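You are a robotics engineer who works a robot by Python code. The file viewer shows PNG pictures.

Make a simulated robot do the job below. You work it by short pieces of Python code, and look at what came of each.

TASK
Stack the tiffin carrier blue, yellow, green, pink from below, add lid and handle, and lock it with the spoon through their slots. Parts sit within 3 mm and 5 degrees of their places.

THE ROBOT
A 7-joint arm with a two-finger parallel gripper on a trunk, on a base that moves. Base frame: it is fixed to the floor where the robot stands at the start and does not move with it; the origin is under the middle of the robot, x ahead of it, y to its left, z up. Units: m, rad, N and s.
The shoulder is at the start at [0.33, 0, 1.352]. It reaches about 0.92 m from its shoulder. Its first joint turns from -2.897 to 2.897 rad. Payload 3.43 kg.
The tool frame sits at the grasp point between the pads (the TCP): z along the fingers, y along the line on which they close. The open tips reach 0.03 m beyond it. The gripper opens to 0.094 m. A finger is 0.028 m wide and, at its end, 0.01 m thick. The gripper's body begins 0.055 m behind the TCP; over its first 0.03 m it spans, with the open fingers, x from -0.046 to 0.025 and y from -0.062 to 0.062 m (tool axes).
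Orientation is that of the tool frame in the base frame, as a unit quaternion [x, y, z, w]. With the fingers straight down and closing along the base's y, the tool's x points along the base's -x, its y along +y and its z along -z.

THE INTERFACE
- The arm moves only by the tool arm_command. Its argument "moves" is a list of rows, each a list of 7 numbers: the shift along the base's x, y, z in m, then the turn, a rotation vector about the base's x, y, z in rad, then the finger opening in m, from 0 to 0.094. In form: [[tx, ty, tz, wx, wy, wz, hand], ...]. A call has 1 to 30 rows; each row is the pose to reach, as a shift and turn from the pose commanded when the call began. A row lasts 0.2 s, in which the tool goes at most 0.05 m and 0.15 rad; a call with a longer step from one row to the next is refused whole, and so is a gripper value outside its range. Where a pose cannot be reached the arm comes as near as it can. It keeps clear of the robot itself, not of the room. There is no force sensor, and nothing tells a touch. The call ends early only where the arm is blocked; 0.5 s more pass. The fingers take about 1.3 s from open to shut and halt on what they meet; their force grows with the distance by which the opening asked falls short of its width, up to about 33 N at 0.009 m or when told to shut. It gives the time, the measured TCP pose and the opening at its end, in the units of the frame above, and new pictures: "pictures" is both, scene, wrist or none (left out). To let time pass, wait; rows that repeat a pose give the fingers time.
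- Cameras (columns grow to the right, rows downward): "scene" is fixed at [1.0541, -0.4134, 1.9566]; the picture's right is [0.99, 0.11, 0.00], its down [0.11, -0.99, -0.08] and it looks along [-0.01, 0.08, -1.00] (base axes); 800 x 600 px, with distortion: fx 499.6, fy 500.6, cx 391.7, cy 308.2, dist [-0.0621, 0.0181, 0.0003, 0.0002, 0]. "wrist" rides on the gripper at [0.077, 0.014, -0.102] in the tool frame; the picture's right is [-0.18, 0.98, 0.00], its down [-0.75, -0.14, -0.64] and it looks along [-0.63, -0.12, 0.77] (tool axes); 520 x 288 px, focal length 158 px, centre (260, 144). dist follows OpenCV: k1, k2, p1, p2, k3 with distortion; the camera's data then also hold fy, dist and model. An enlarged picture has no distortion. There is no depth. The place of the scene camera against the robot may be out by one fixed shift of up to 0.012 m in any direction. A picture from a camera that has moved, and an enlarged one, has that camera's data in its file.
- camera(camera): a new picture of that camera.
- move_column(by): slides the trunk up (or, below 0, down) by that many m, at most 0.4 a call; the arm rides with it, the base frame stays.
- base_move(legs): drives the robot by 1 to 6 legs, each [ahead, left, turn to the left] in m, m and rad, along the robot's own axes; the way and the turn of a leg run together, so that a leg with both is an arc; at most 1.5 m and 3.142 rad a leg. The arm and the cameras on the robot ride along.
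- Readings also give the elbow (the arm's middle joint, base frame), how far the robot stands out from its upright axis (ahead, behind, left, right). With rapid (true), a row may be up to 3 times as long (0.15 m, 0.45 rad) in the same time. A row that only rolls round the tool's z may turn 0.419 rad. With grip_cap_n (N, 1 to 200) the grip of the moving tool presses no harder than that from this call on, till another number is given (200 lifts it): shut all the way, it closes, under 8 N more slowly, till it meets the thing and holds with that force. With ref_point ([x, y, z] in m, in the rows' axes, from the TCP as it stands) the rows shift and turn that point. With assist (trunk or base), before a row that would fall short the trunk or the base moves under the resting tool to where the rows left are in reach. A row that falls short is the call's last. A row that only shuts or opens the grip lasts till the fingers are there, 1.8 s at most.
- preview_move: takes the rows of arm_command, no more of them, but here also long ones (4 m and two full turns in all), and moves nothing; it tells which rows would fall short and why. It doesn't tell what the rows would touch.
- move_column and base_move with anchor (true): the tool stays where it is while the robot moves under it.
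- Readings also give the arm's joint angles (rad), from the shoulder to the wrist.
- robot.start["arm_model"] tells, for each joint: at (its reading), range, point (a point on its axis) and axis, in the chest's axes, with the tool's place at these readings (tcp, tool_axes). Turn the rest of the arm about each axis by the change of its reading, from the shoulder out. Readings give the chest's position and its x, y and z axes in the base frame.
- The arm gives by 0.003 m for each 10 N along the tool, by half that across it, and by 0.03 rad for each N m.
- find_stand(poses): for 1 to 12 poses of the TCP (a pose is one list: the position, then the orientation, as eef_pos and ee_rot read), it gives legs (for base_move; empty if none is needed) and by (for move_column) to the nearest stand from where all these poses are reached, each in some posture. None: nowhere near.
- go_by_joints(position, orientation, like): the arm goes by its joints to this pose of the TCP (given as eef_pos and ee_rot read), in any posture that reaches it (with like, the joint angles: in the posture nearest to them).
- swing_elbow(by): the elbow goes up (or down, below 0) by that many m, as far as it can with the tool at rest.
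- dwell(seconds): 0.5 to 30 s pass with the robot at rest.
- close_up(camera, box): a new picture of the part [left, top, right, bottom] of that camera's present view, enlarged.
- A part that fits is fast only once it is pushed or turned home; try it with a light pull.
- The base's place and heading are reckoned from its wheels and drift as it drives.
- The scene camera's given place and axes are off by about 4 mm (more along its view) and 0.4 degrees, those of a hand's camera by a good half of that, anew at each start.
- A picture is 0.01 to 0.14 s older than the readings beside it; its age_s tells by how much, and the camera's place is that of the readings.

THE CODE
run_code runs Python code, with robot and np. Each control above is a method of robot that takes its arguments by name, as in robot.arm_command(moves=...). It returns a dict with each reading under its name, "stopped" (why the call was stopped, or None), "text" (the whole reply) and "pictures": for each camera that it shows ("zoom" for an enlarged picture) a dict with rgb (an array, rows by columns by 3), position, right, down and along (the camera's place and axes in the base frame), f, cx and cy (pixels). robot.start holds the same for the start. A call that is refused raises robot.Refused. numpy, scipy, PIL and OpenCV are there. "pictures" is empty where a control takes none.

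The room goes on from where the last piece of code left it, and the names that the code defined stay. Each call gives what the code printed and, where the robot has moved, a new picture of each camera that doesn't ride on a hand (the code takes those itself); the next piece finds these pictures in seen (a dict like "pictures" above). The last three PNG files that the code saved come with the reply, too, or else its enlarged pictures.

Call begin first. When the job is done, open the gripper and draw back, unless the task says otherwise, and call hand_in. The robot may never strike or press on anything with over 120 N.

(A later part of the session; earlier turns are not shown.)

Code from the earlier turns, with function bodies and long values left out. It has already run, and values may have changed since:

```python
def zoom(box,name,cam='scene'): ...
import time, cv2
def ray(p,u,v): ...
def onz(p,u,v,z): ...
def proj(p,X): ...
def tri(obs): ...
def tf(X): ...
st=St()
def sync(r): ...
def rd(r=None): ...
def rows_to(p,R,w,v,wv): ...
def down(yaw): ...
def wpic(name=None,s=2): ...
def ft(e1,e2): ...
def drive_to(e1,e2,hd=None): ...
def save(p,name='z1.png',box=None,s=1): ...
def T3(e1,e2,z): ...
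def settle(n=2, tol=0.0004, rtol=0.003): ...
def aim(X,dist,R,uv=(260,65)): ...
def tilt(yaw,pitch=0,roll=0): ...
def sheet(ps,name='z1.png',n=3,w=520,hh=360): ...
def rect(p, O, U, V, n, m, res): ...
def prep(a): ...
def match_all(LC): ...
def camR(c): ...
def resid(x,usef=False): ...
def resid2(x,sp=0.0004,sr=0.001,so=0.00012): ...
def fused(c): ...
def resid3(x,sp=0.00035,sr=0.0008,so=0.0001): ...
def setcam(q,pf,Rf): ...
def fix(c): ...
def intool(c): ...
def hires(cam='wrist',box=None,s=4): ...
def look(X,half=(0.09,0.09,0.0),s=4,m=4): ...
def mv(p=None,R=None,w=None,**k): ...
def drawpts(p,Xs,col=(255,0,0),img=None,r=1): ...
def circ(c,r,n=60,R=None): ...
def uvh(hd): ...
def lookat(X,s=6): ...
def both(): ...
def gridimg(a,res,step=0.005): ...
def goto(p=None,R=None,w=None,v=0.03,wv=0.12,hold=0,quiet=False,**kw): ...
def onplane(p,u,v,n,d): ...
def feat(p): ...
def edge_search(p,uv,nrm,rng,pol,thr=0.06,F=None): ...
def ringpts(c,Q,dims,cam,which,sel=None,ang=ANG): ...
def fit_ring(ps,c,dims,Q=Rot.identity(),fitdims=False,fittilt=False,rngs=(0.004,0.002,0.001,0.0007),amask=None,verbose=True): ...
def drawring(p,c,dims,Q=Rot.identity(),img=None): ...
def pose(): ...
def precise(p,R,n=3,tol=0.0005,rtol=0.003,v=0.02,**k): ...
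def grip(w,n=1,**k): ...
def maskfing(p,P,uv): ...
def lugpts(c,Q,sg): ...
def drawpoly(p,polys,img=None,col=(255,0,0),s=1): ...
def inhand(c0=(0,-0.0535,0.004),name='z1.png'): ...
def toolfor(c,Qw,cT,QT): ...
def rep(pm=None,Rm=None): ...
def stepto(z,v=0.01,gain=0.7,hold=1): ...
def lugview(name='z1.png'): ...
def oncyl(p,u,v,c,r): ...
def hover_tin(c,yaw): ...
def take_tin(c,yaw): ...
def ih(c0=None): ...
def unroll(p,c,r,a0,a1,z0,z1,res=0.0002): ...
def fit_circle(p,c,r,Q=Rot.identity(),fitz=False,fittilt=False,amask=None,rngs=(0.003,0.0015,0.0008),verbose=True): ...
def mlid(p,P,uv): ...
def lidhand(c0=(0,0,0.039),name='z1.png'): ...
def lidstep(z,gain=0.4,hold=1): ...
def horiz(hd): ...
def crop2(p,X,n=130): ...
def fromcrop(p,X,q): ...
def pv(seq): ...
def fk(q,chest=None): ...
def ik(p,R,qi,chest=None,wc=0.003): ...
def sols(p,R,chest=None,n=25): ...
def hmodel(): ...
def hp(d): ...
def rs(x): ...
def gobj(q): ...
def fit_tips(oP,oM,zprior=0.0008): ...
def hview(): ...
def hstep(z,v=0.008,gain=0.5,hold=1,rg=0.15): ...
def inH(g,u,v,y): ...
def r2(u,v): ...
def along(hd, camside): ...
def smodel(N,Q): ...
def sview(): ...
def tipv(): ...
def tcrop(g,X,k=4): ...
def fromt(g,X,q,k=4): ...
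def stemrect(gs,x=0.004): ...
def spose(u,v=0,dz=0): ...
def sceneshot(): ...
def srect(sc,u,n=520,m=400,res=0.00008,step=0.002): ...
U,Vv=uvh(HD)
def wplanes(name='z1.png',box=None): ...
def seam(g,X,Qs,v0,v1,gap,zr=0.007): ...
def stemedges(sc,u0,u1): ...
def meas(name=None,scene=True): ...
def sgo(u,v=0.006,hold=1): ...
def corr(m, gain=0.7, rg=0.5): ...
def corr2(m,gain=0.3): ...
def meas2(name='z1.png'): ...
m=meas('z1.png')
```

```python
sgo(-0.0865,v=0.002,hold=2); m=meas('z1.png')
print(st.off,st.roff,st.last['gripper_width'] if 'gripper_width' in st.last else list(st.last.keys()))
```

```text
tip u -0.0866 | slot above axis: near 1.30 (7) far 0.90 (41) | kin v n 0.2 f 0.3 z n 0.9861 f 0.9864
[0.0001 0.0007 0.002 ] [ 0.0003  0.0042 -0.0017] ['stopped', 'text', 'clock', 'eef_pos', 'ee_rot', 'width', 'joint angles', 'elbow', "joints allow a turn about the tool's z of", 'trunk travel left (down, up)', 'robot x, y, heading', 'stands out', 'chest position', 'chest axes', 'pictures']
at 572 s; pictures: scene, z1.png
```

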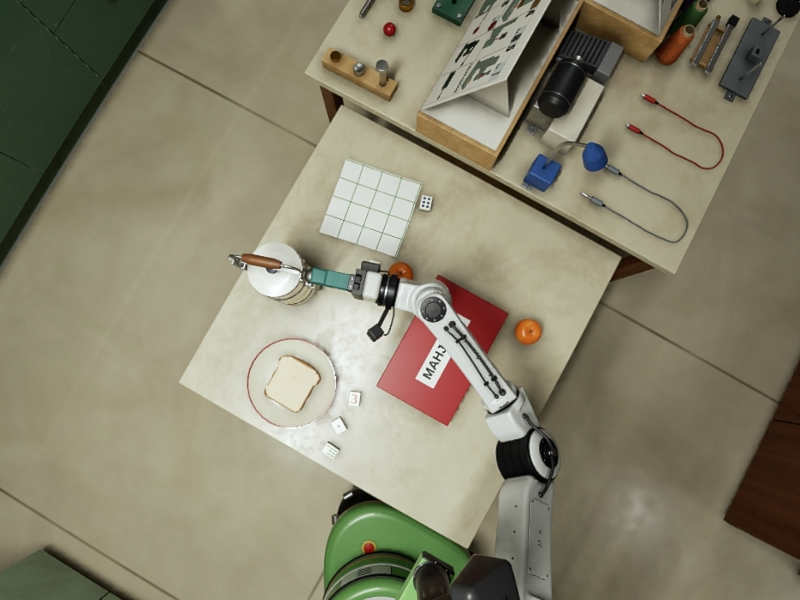

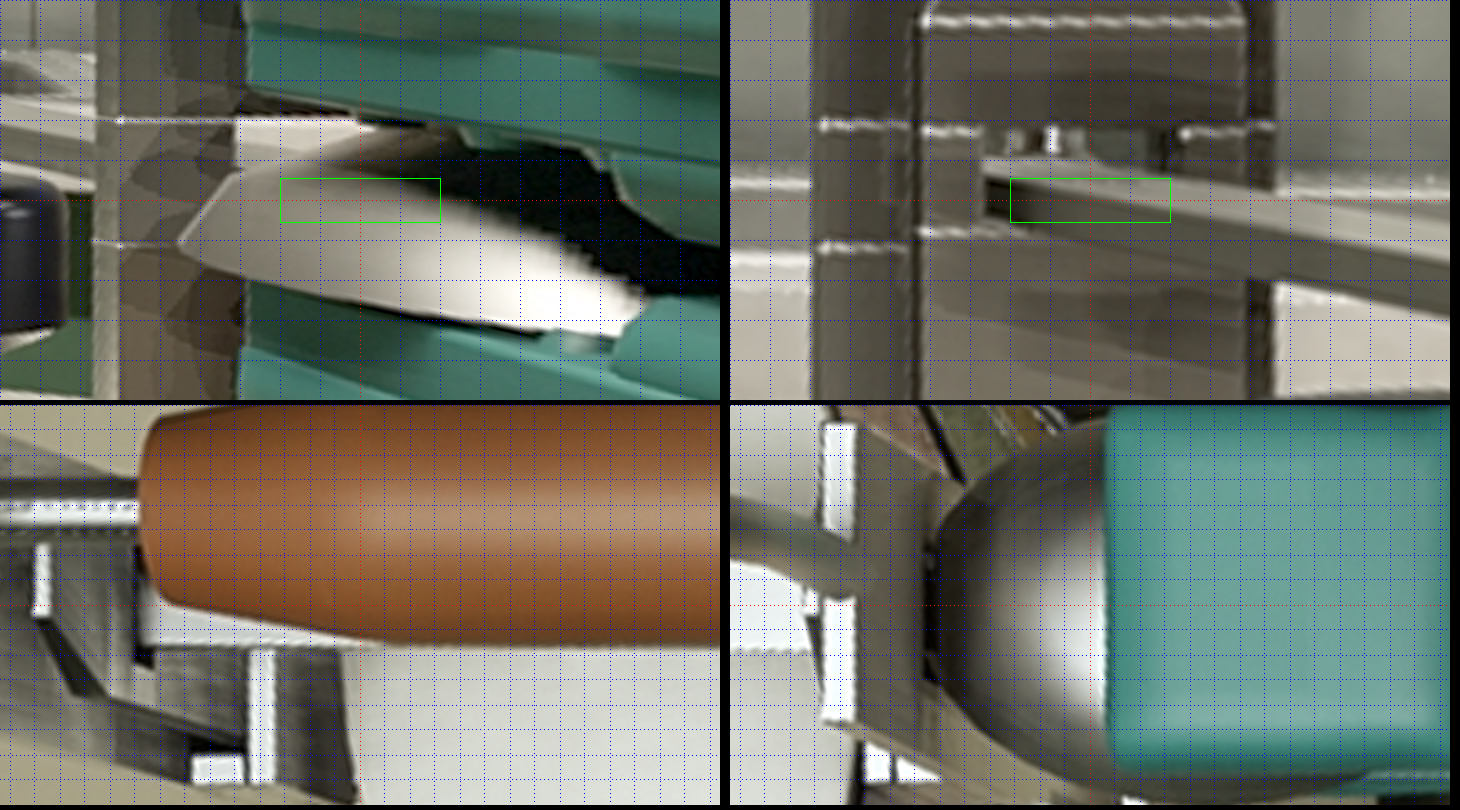

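```python
grip(0.012,2); grip(0.028,2)
m=meas('z1.png'); save(m['g']['rgb'],'z2.png')
```

```text
width 0.0124 None [0.9006, -0.2602, 0.9882]
width 0.0286 None [0.9005, -0.2605, 0.9885]
tip u -0.0872 | slot above axis: near 0.45 (8) far 0.00 (43) | kin v n -0.4 f -0.2 z n 0.9869 f 0.9873
at 574 s; pictures: scene, z1.png, z2.png
```

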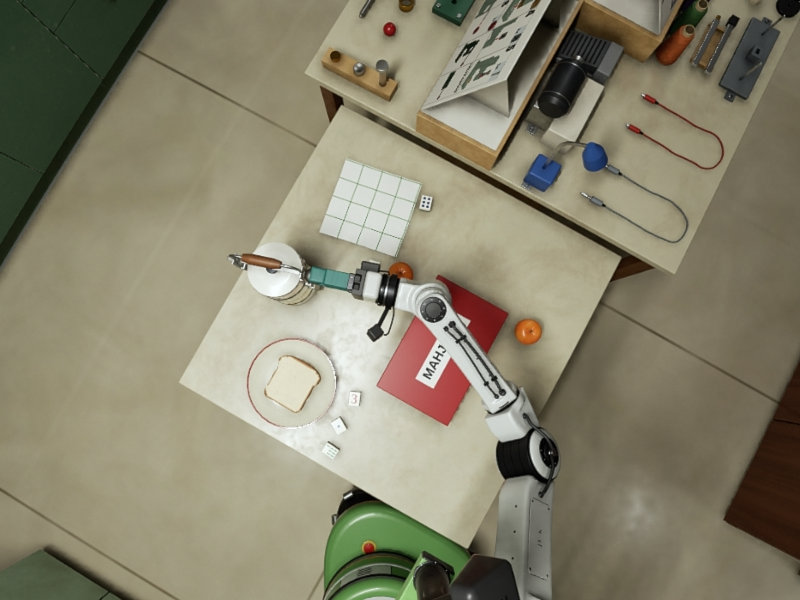

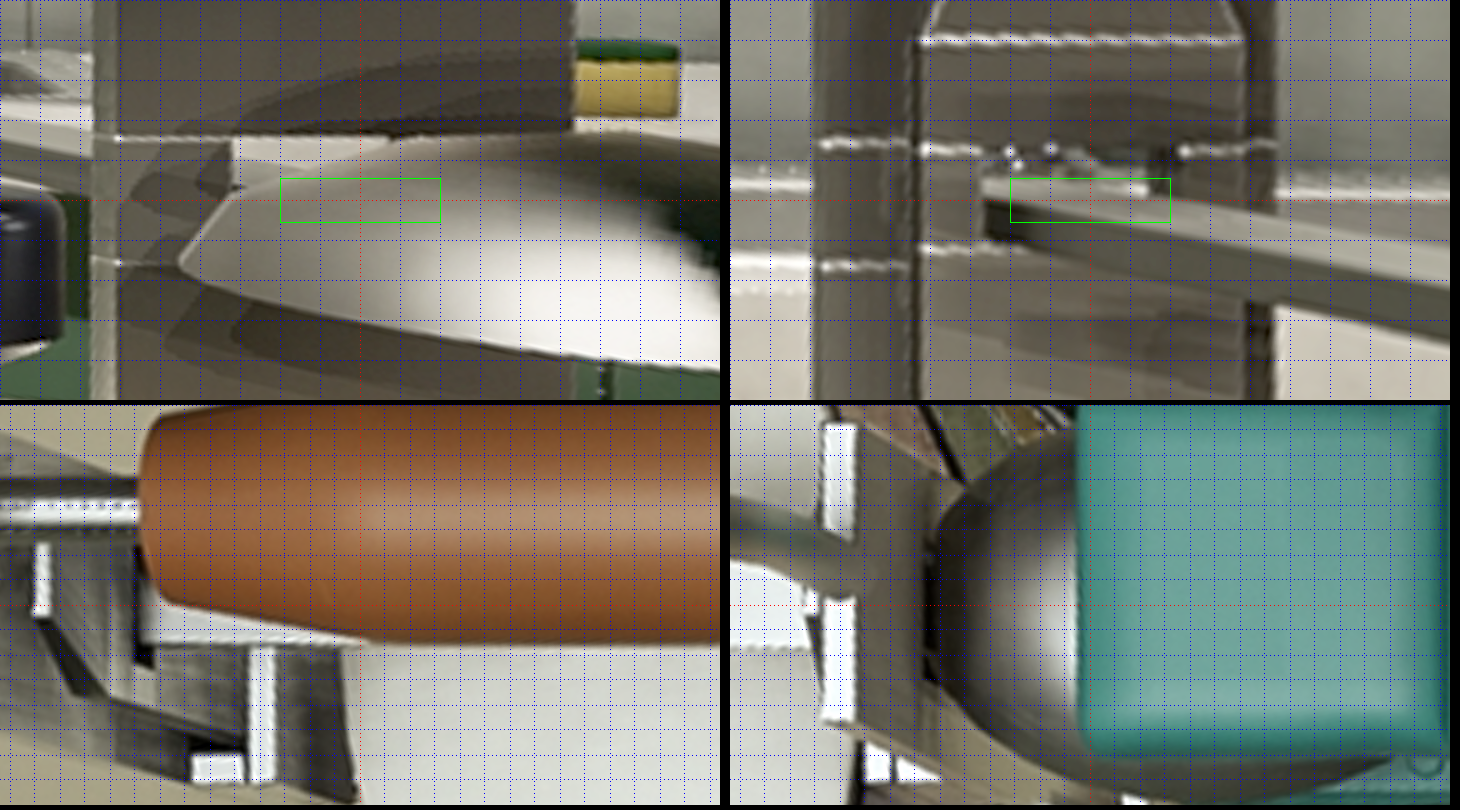

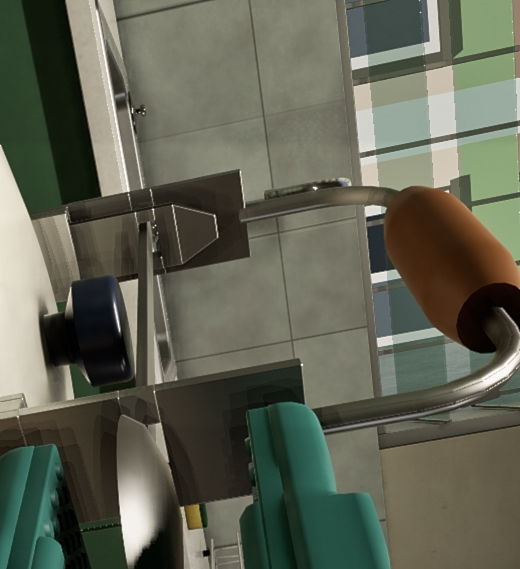

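```python
goto(st.p+0.11*U,st.R,v=0.012,hold=1)
g=hires(box=[130,20,320,200],s=4)
im=np.ascontiguousarray(np.rot90(g['rgb'],1)); save(im,'z1.png')
zoom([215,225,375,345],'z2.png')
```

```text
at [ 1.0102 -0.27    0.9879] err [ 0.3 -0.5 -1.7] rot err [ 3.  -2.5 -0.6] w 0.0286
at 577 s; pictures: scene, z1.png, z2.png
```

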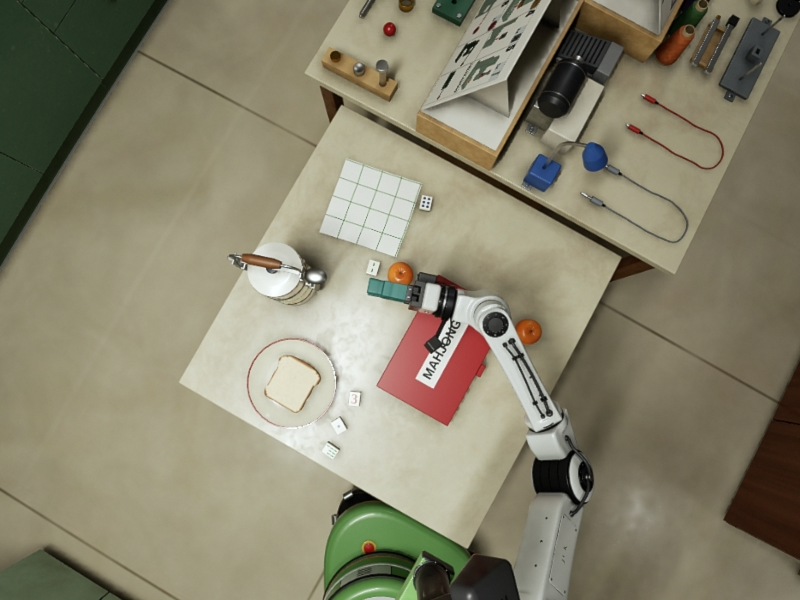

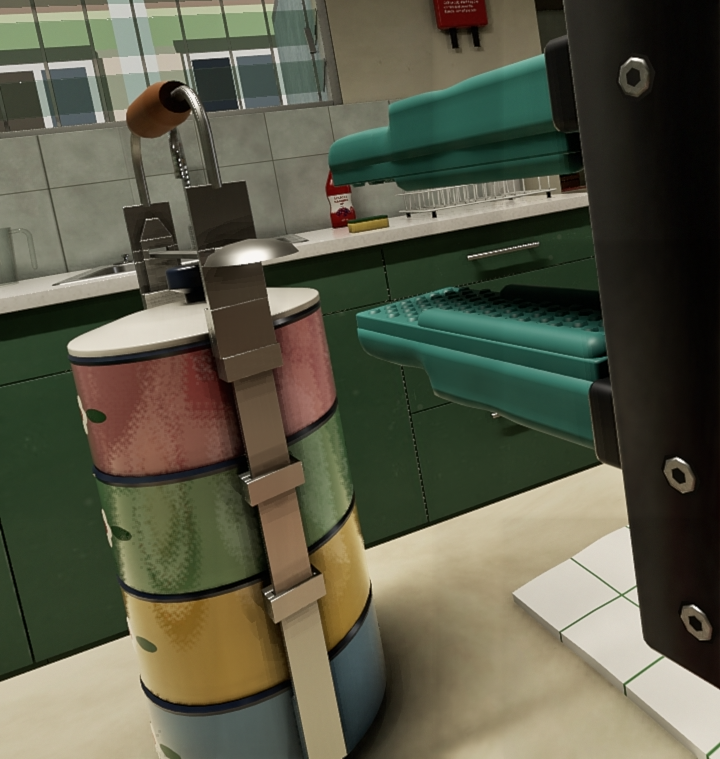

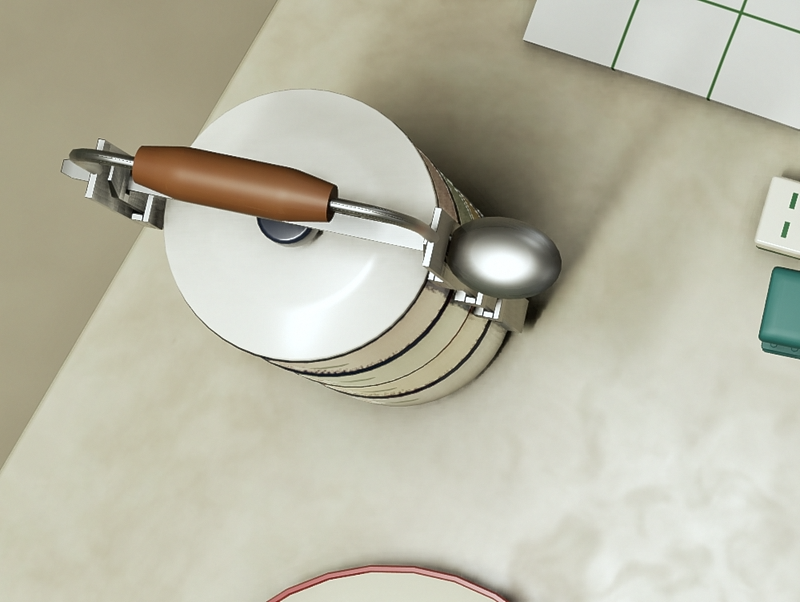

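```python
s0=hires('scene',box=[225,228,358,328],s=6)
goto(st.p+0.04*U+[0,0,0.04],st.R,v=0.02,hold=1)
grip(0.094,1)
robot.dwell(seconds=10)
s1=hires('scene',box=[225,228,358,328],s=6)
d=np.abs(cv2.GaussianBlur(s0['rgb'],(5,5),0).astype(int)-cv2.GaussianBlur(s1['rgb'],(5,5),0).astype(int)).max(2)
print(d.max(),(d>30).sum())
sheet([srect(s1,-0.07,720),srect(s1,0.08,720)],'z1.png',n=2,w=730,hh=405)
g=hires(box=[130,20,320,200],s=4)
save(np.ascontiguousarray(np.rot90(g['rgb'],1)),'z2.png')
save(robot.start['pictures']['scene']['rgb'],'z3.png')
```

```text
at [ 1.0501 -0.2729  1.0282] err [ 0.4 -0.1 -1.4] rot err [ 3.  -2.5 -0.6] w 0.0286
width 0.0938 None [1.0496, -0.2713, 1.0289]
5 0
at 589 s; pictures: scene, z1.png, z2.png, z3.png
```

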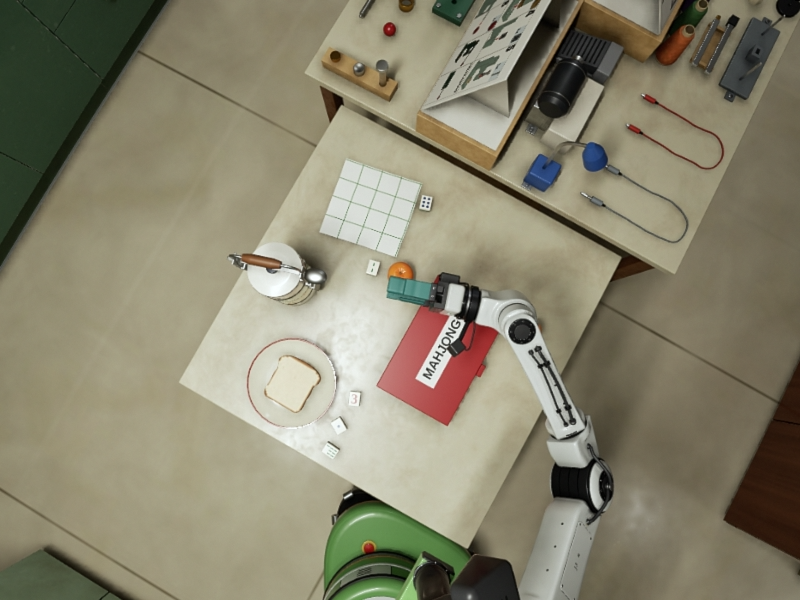

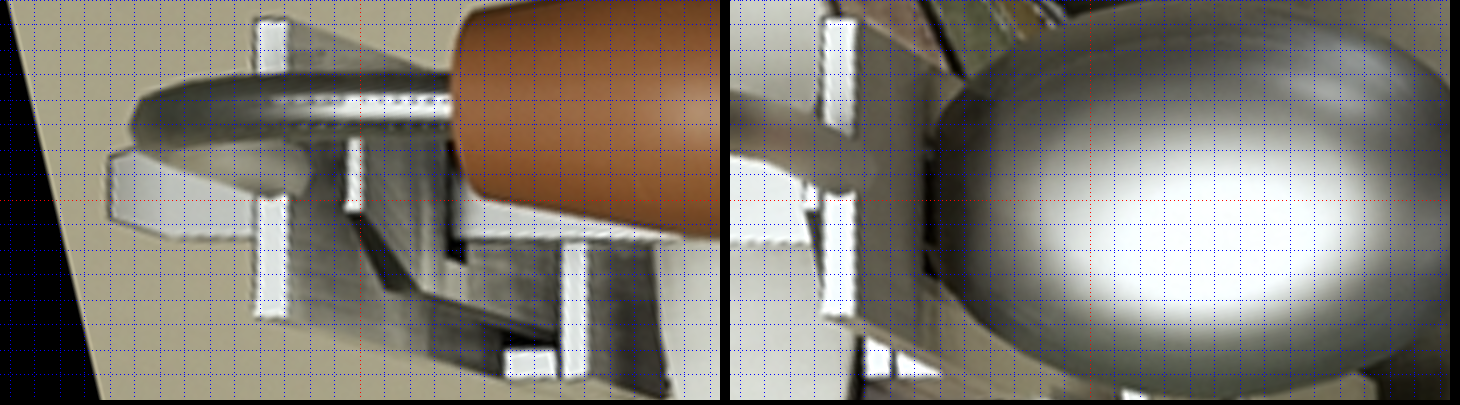

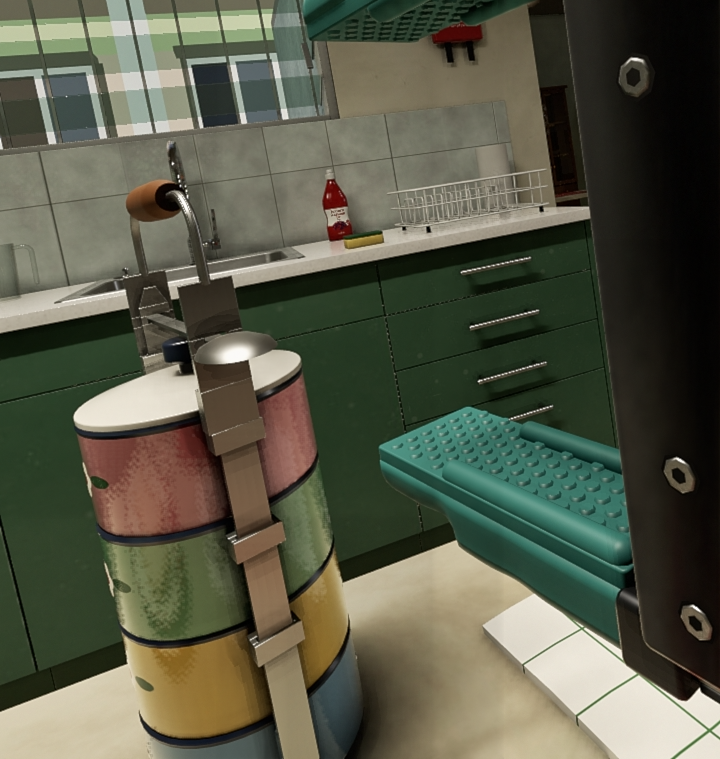

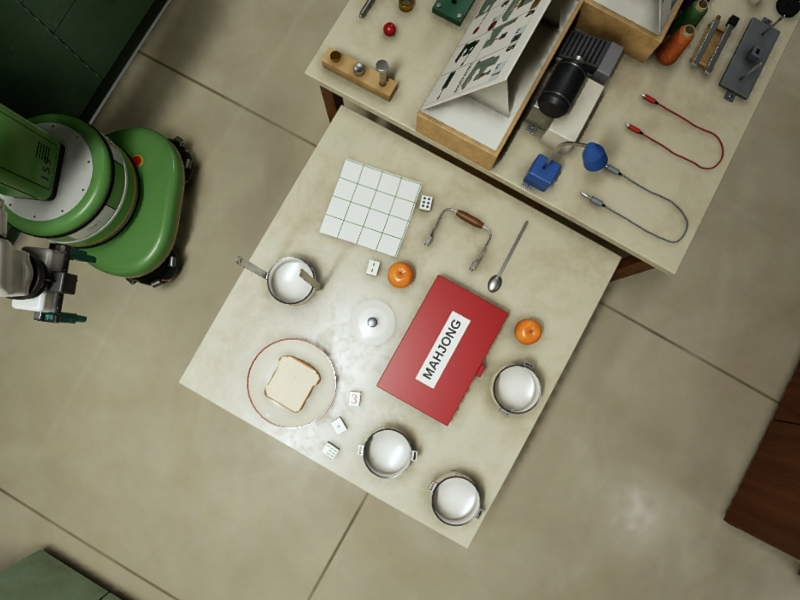

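Request:
hand_in()

```text
Handed in.
```

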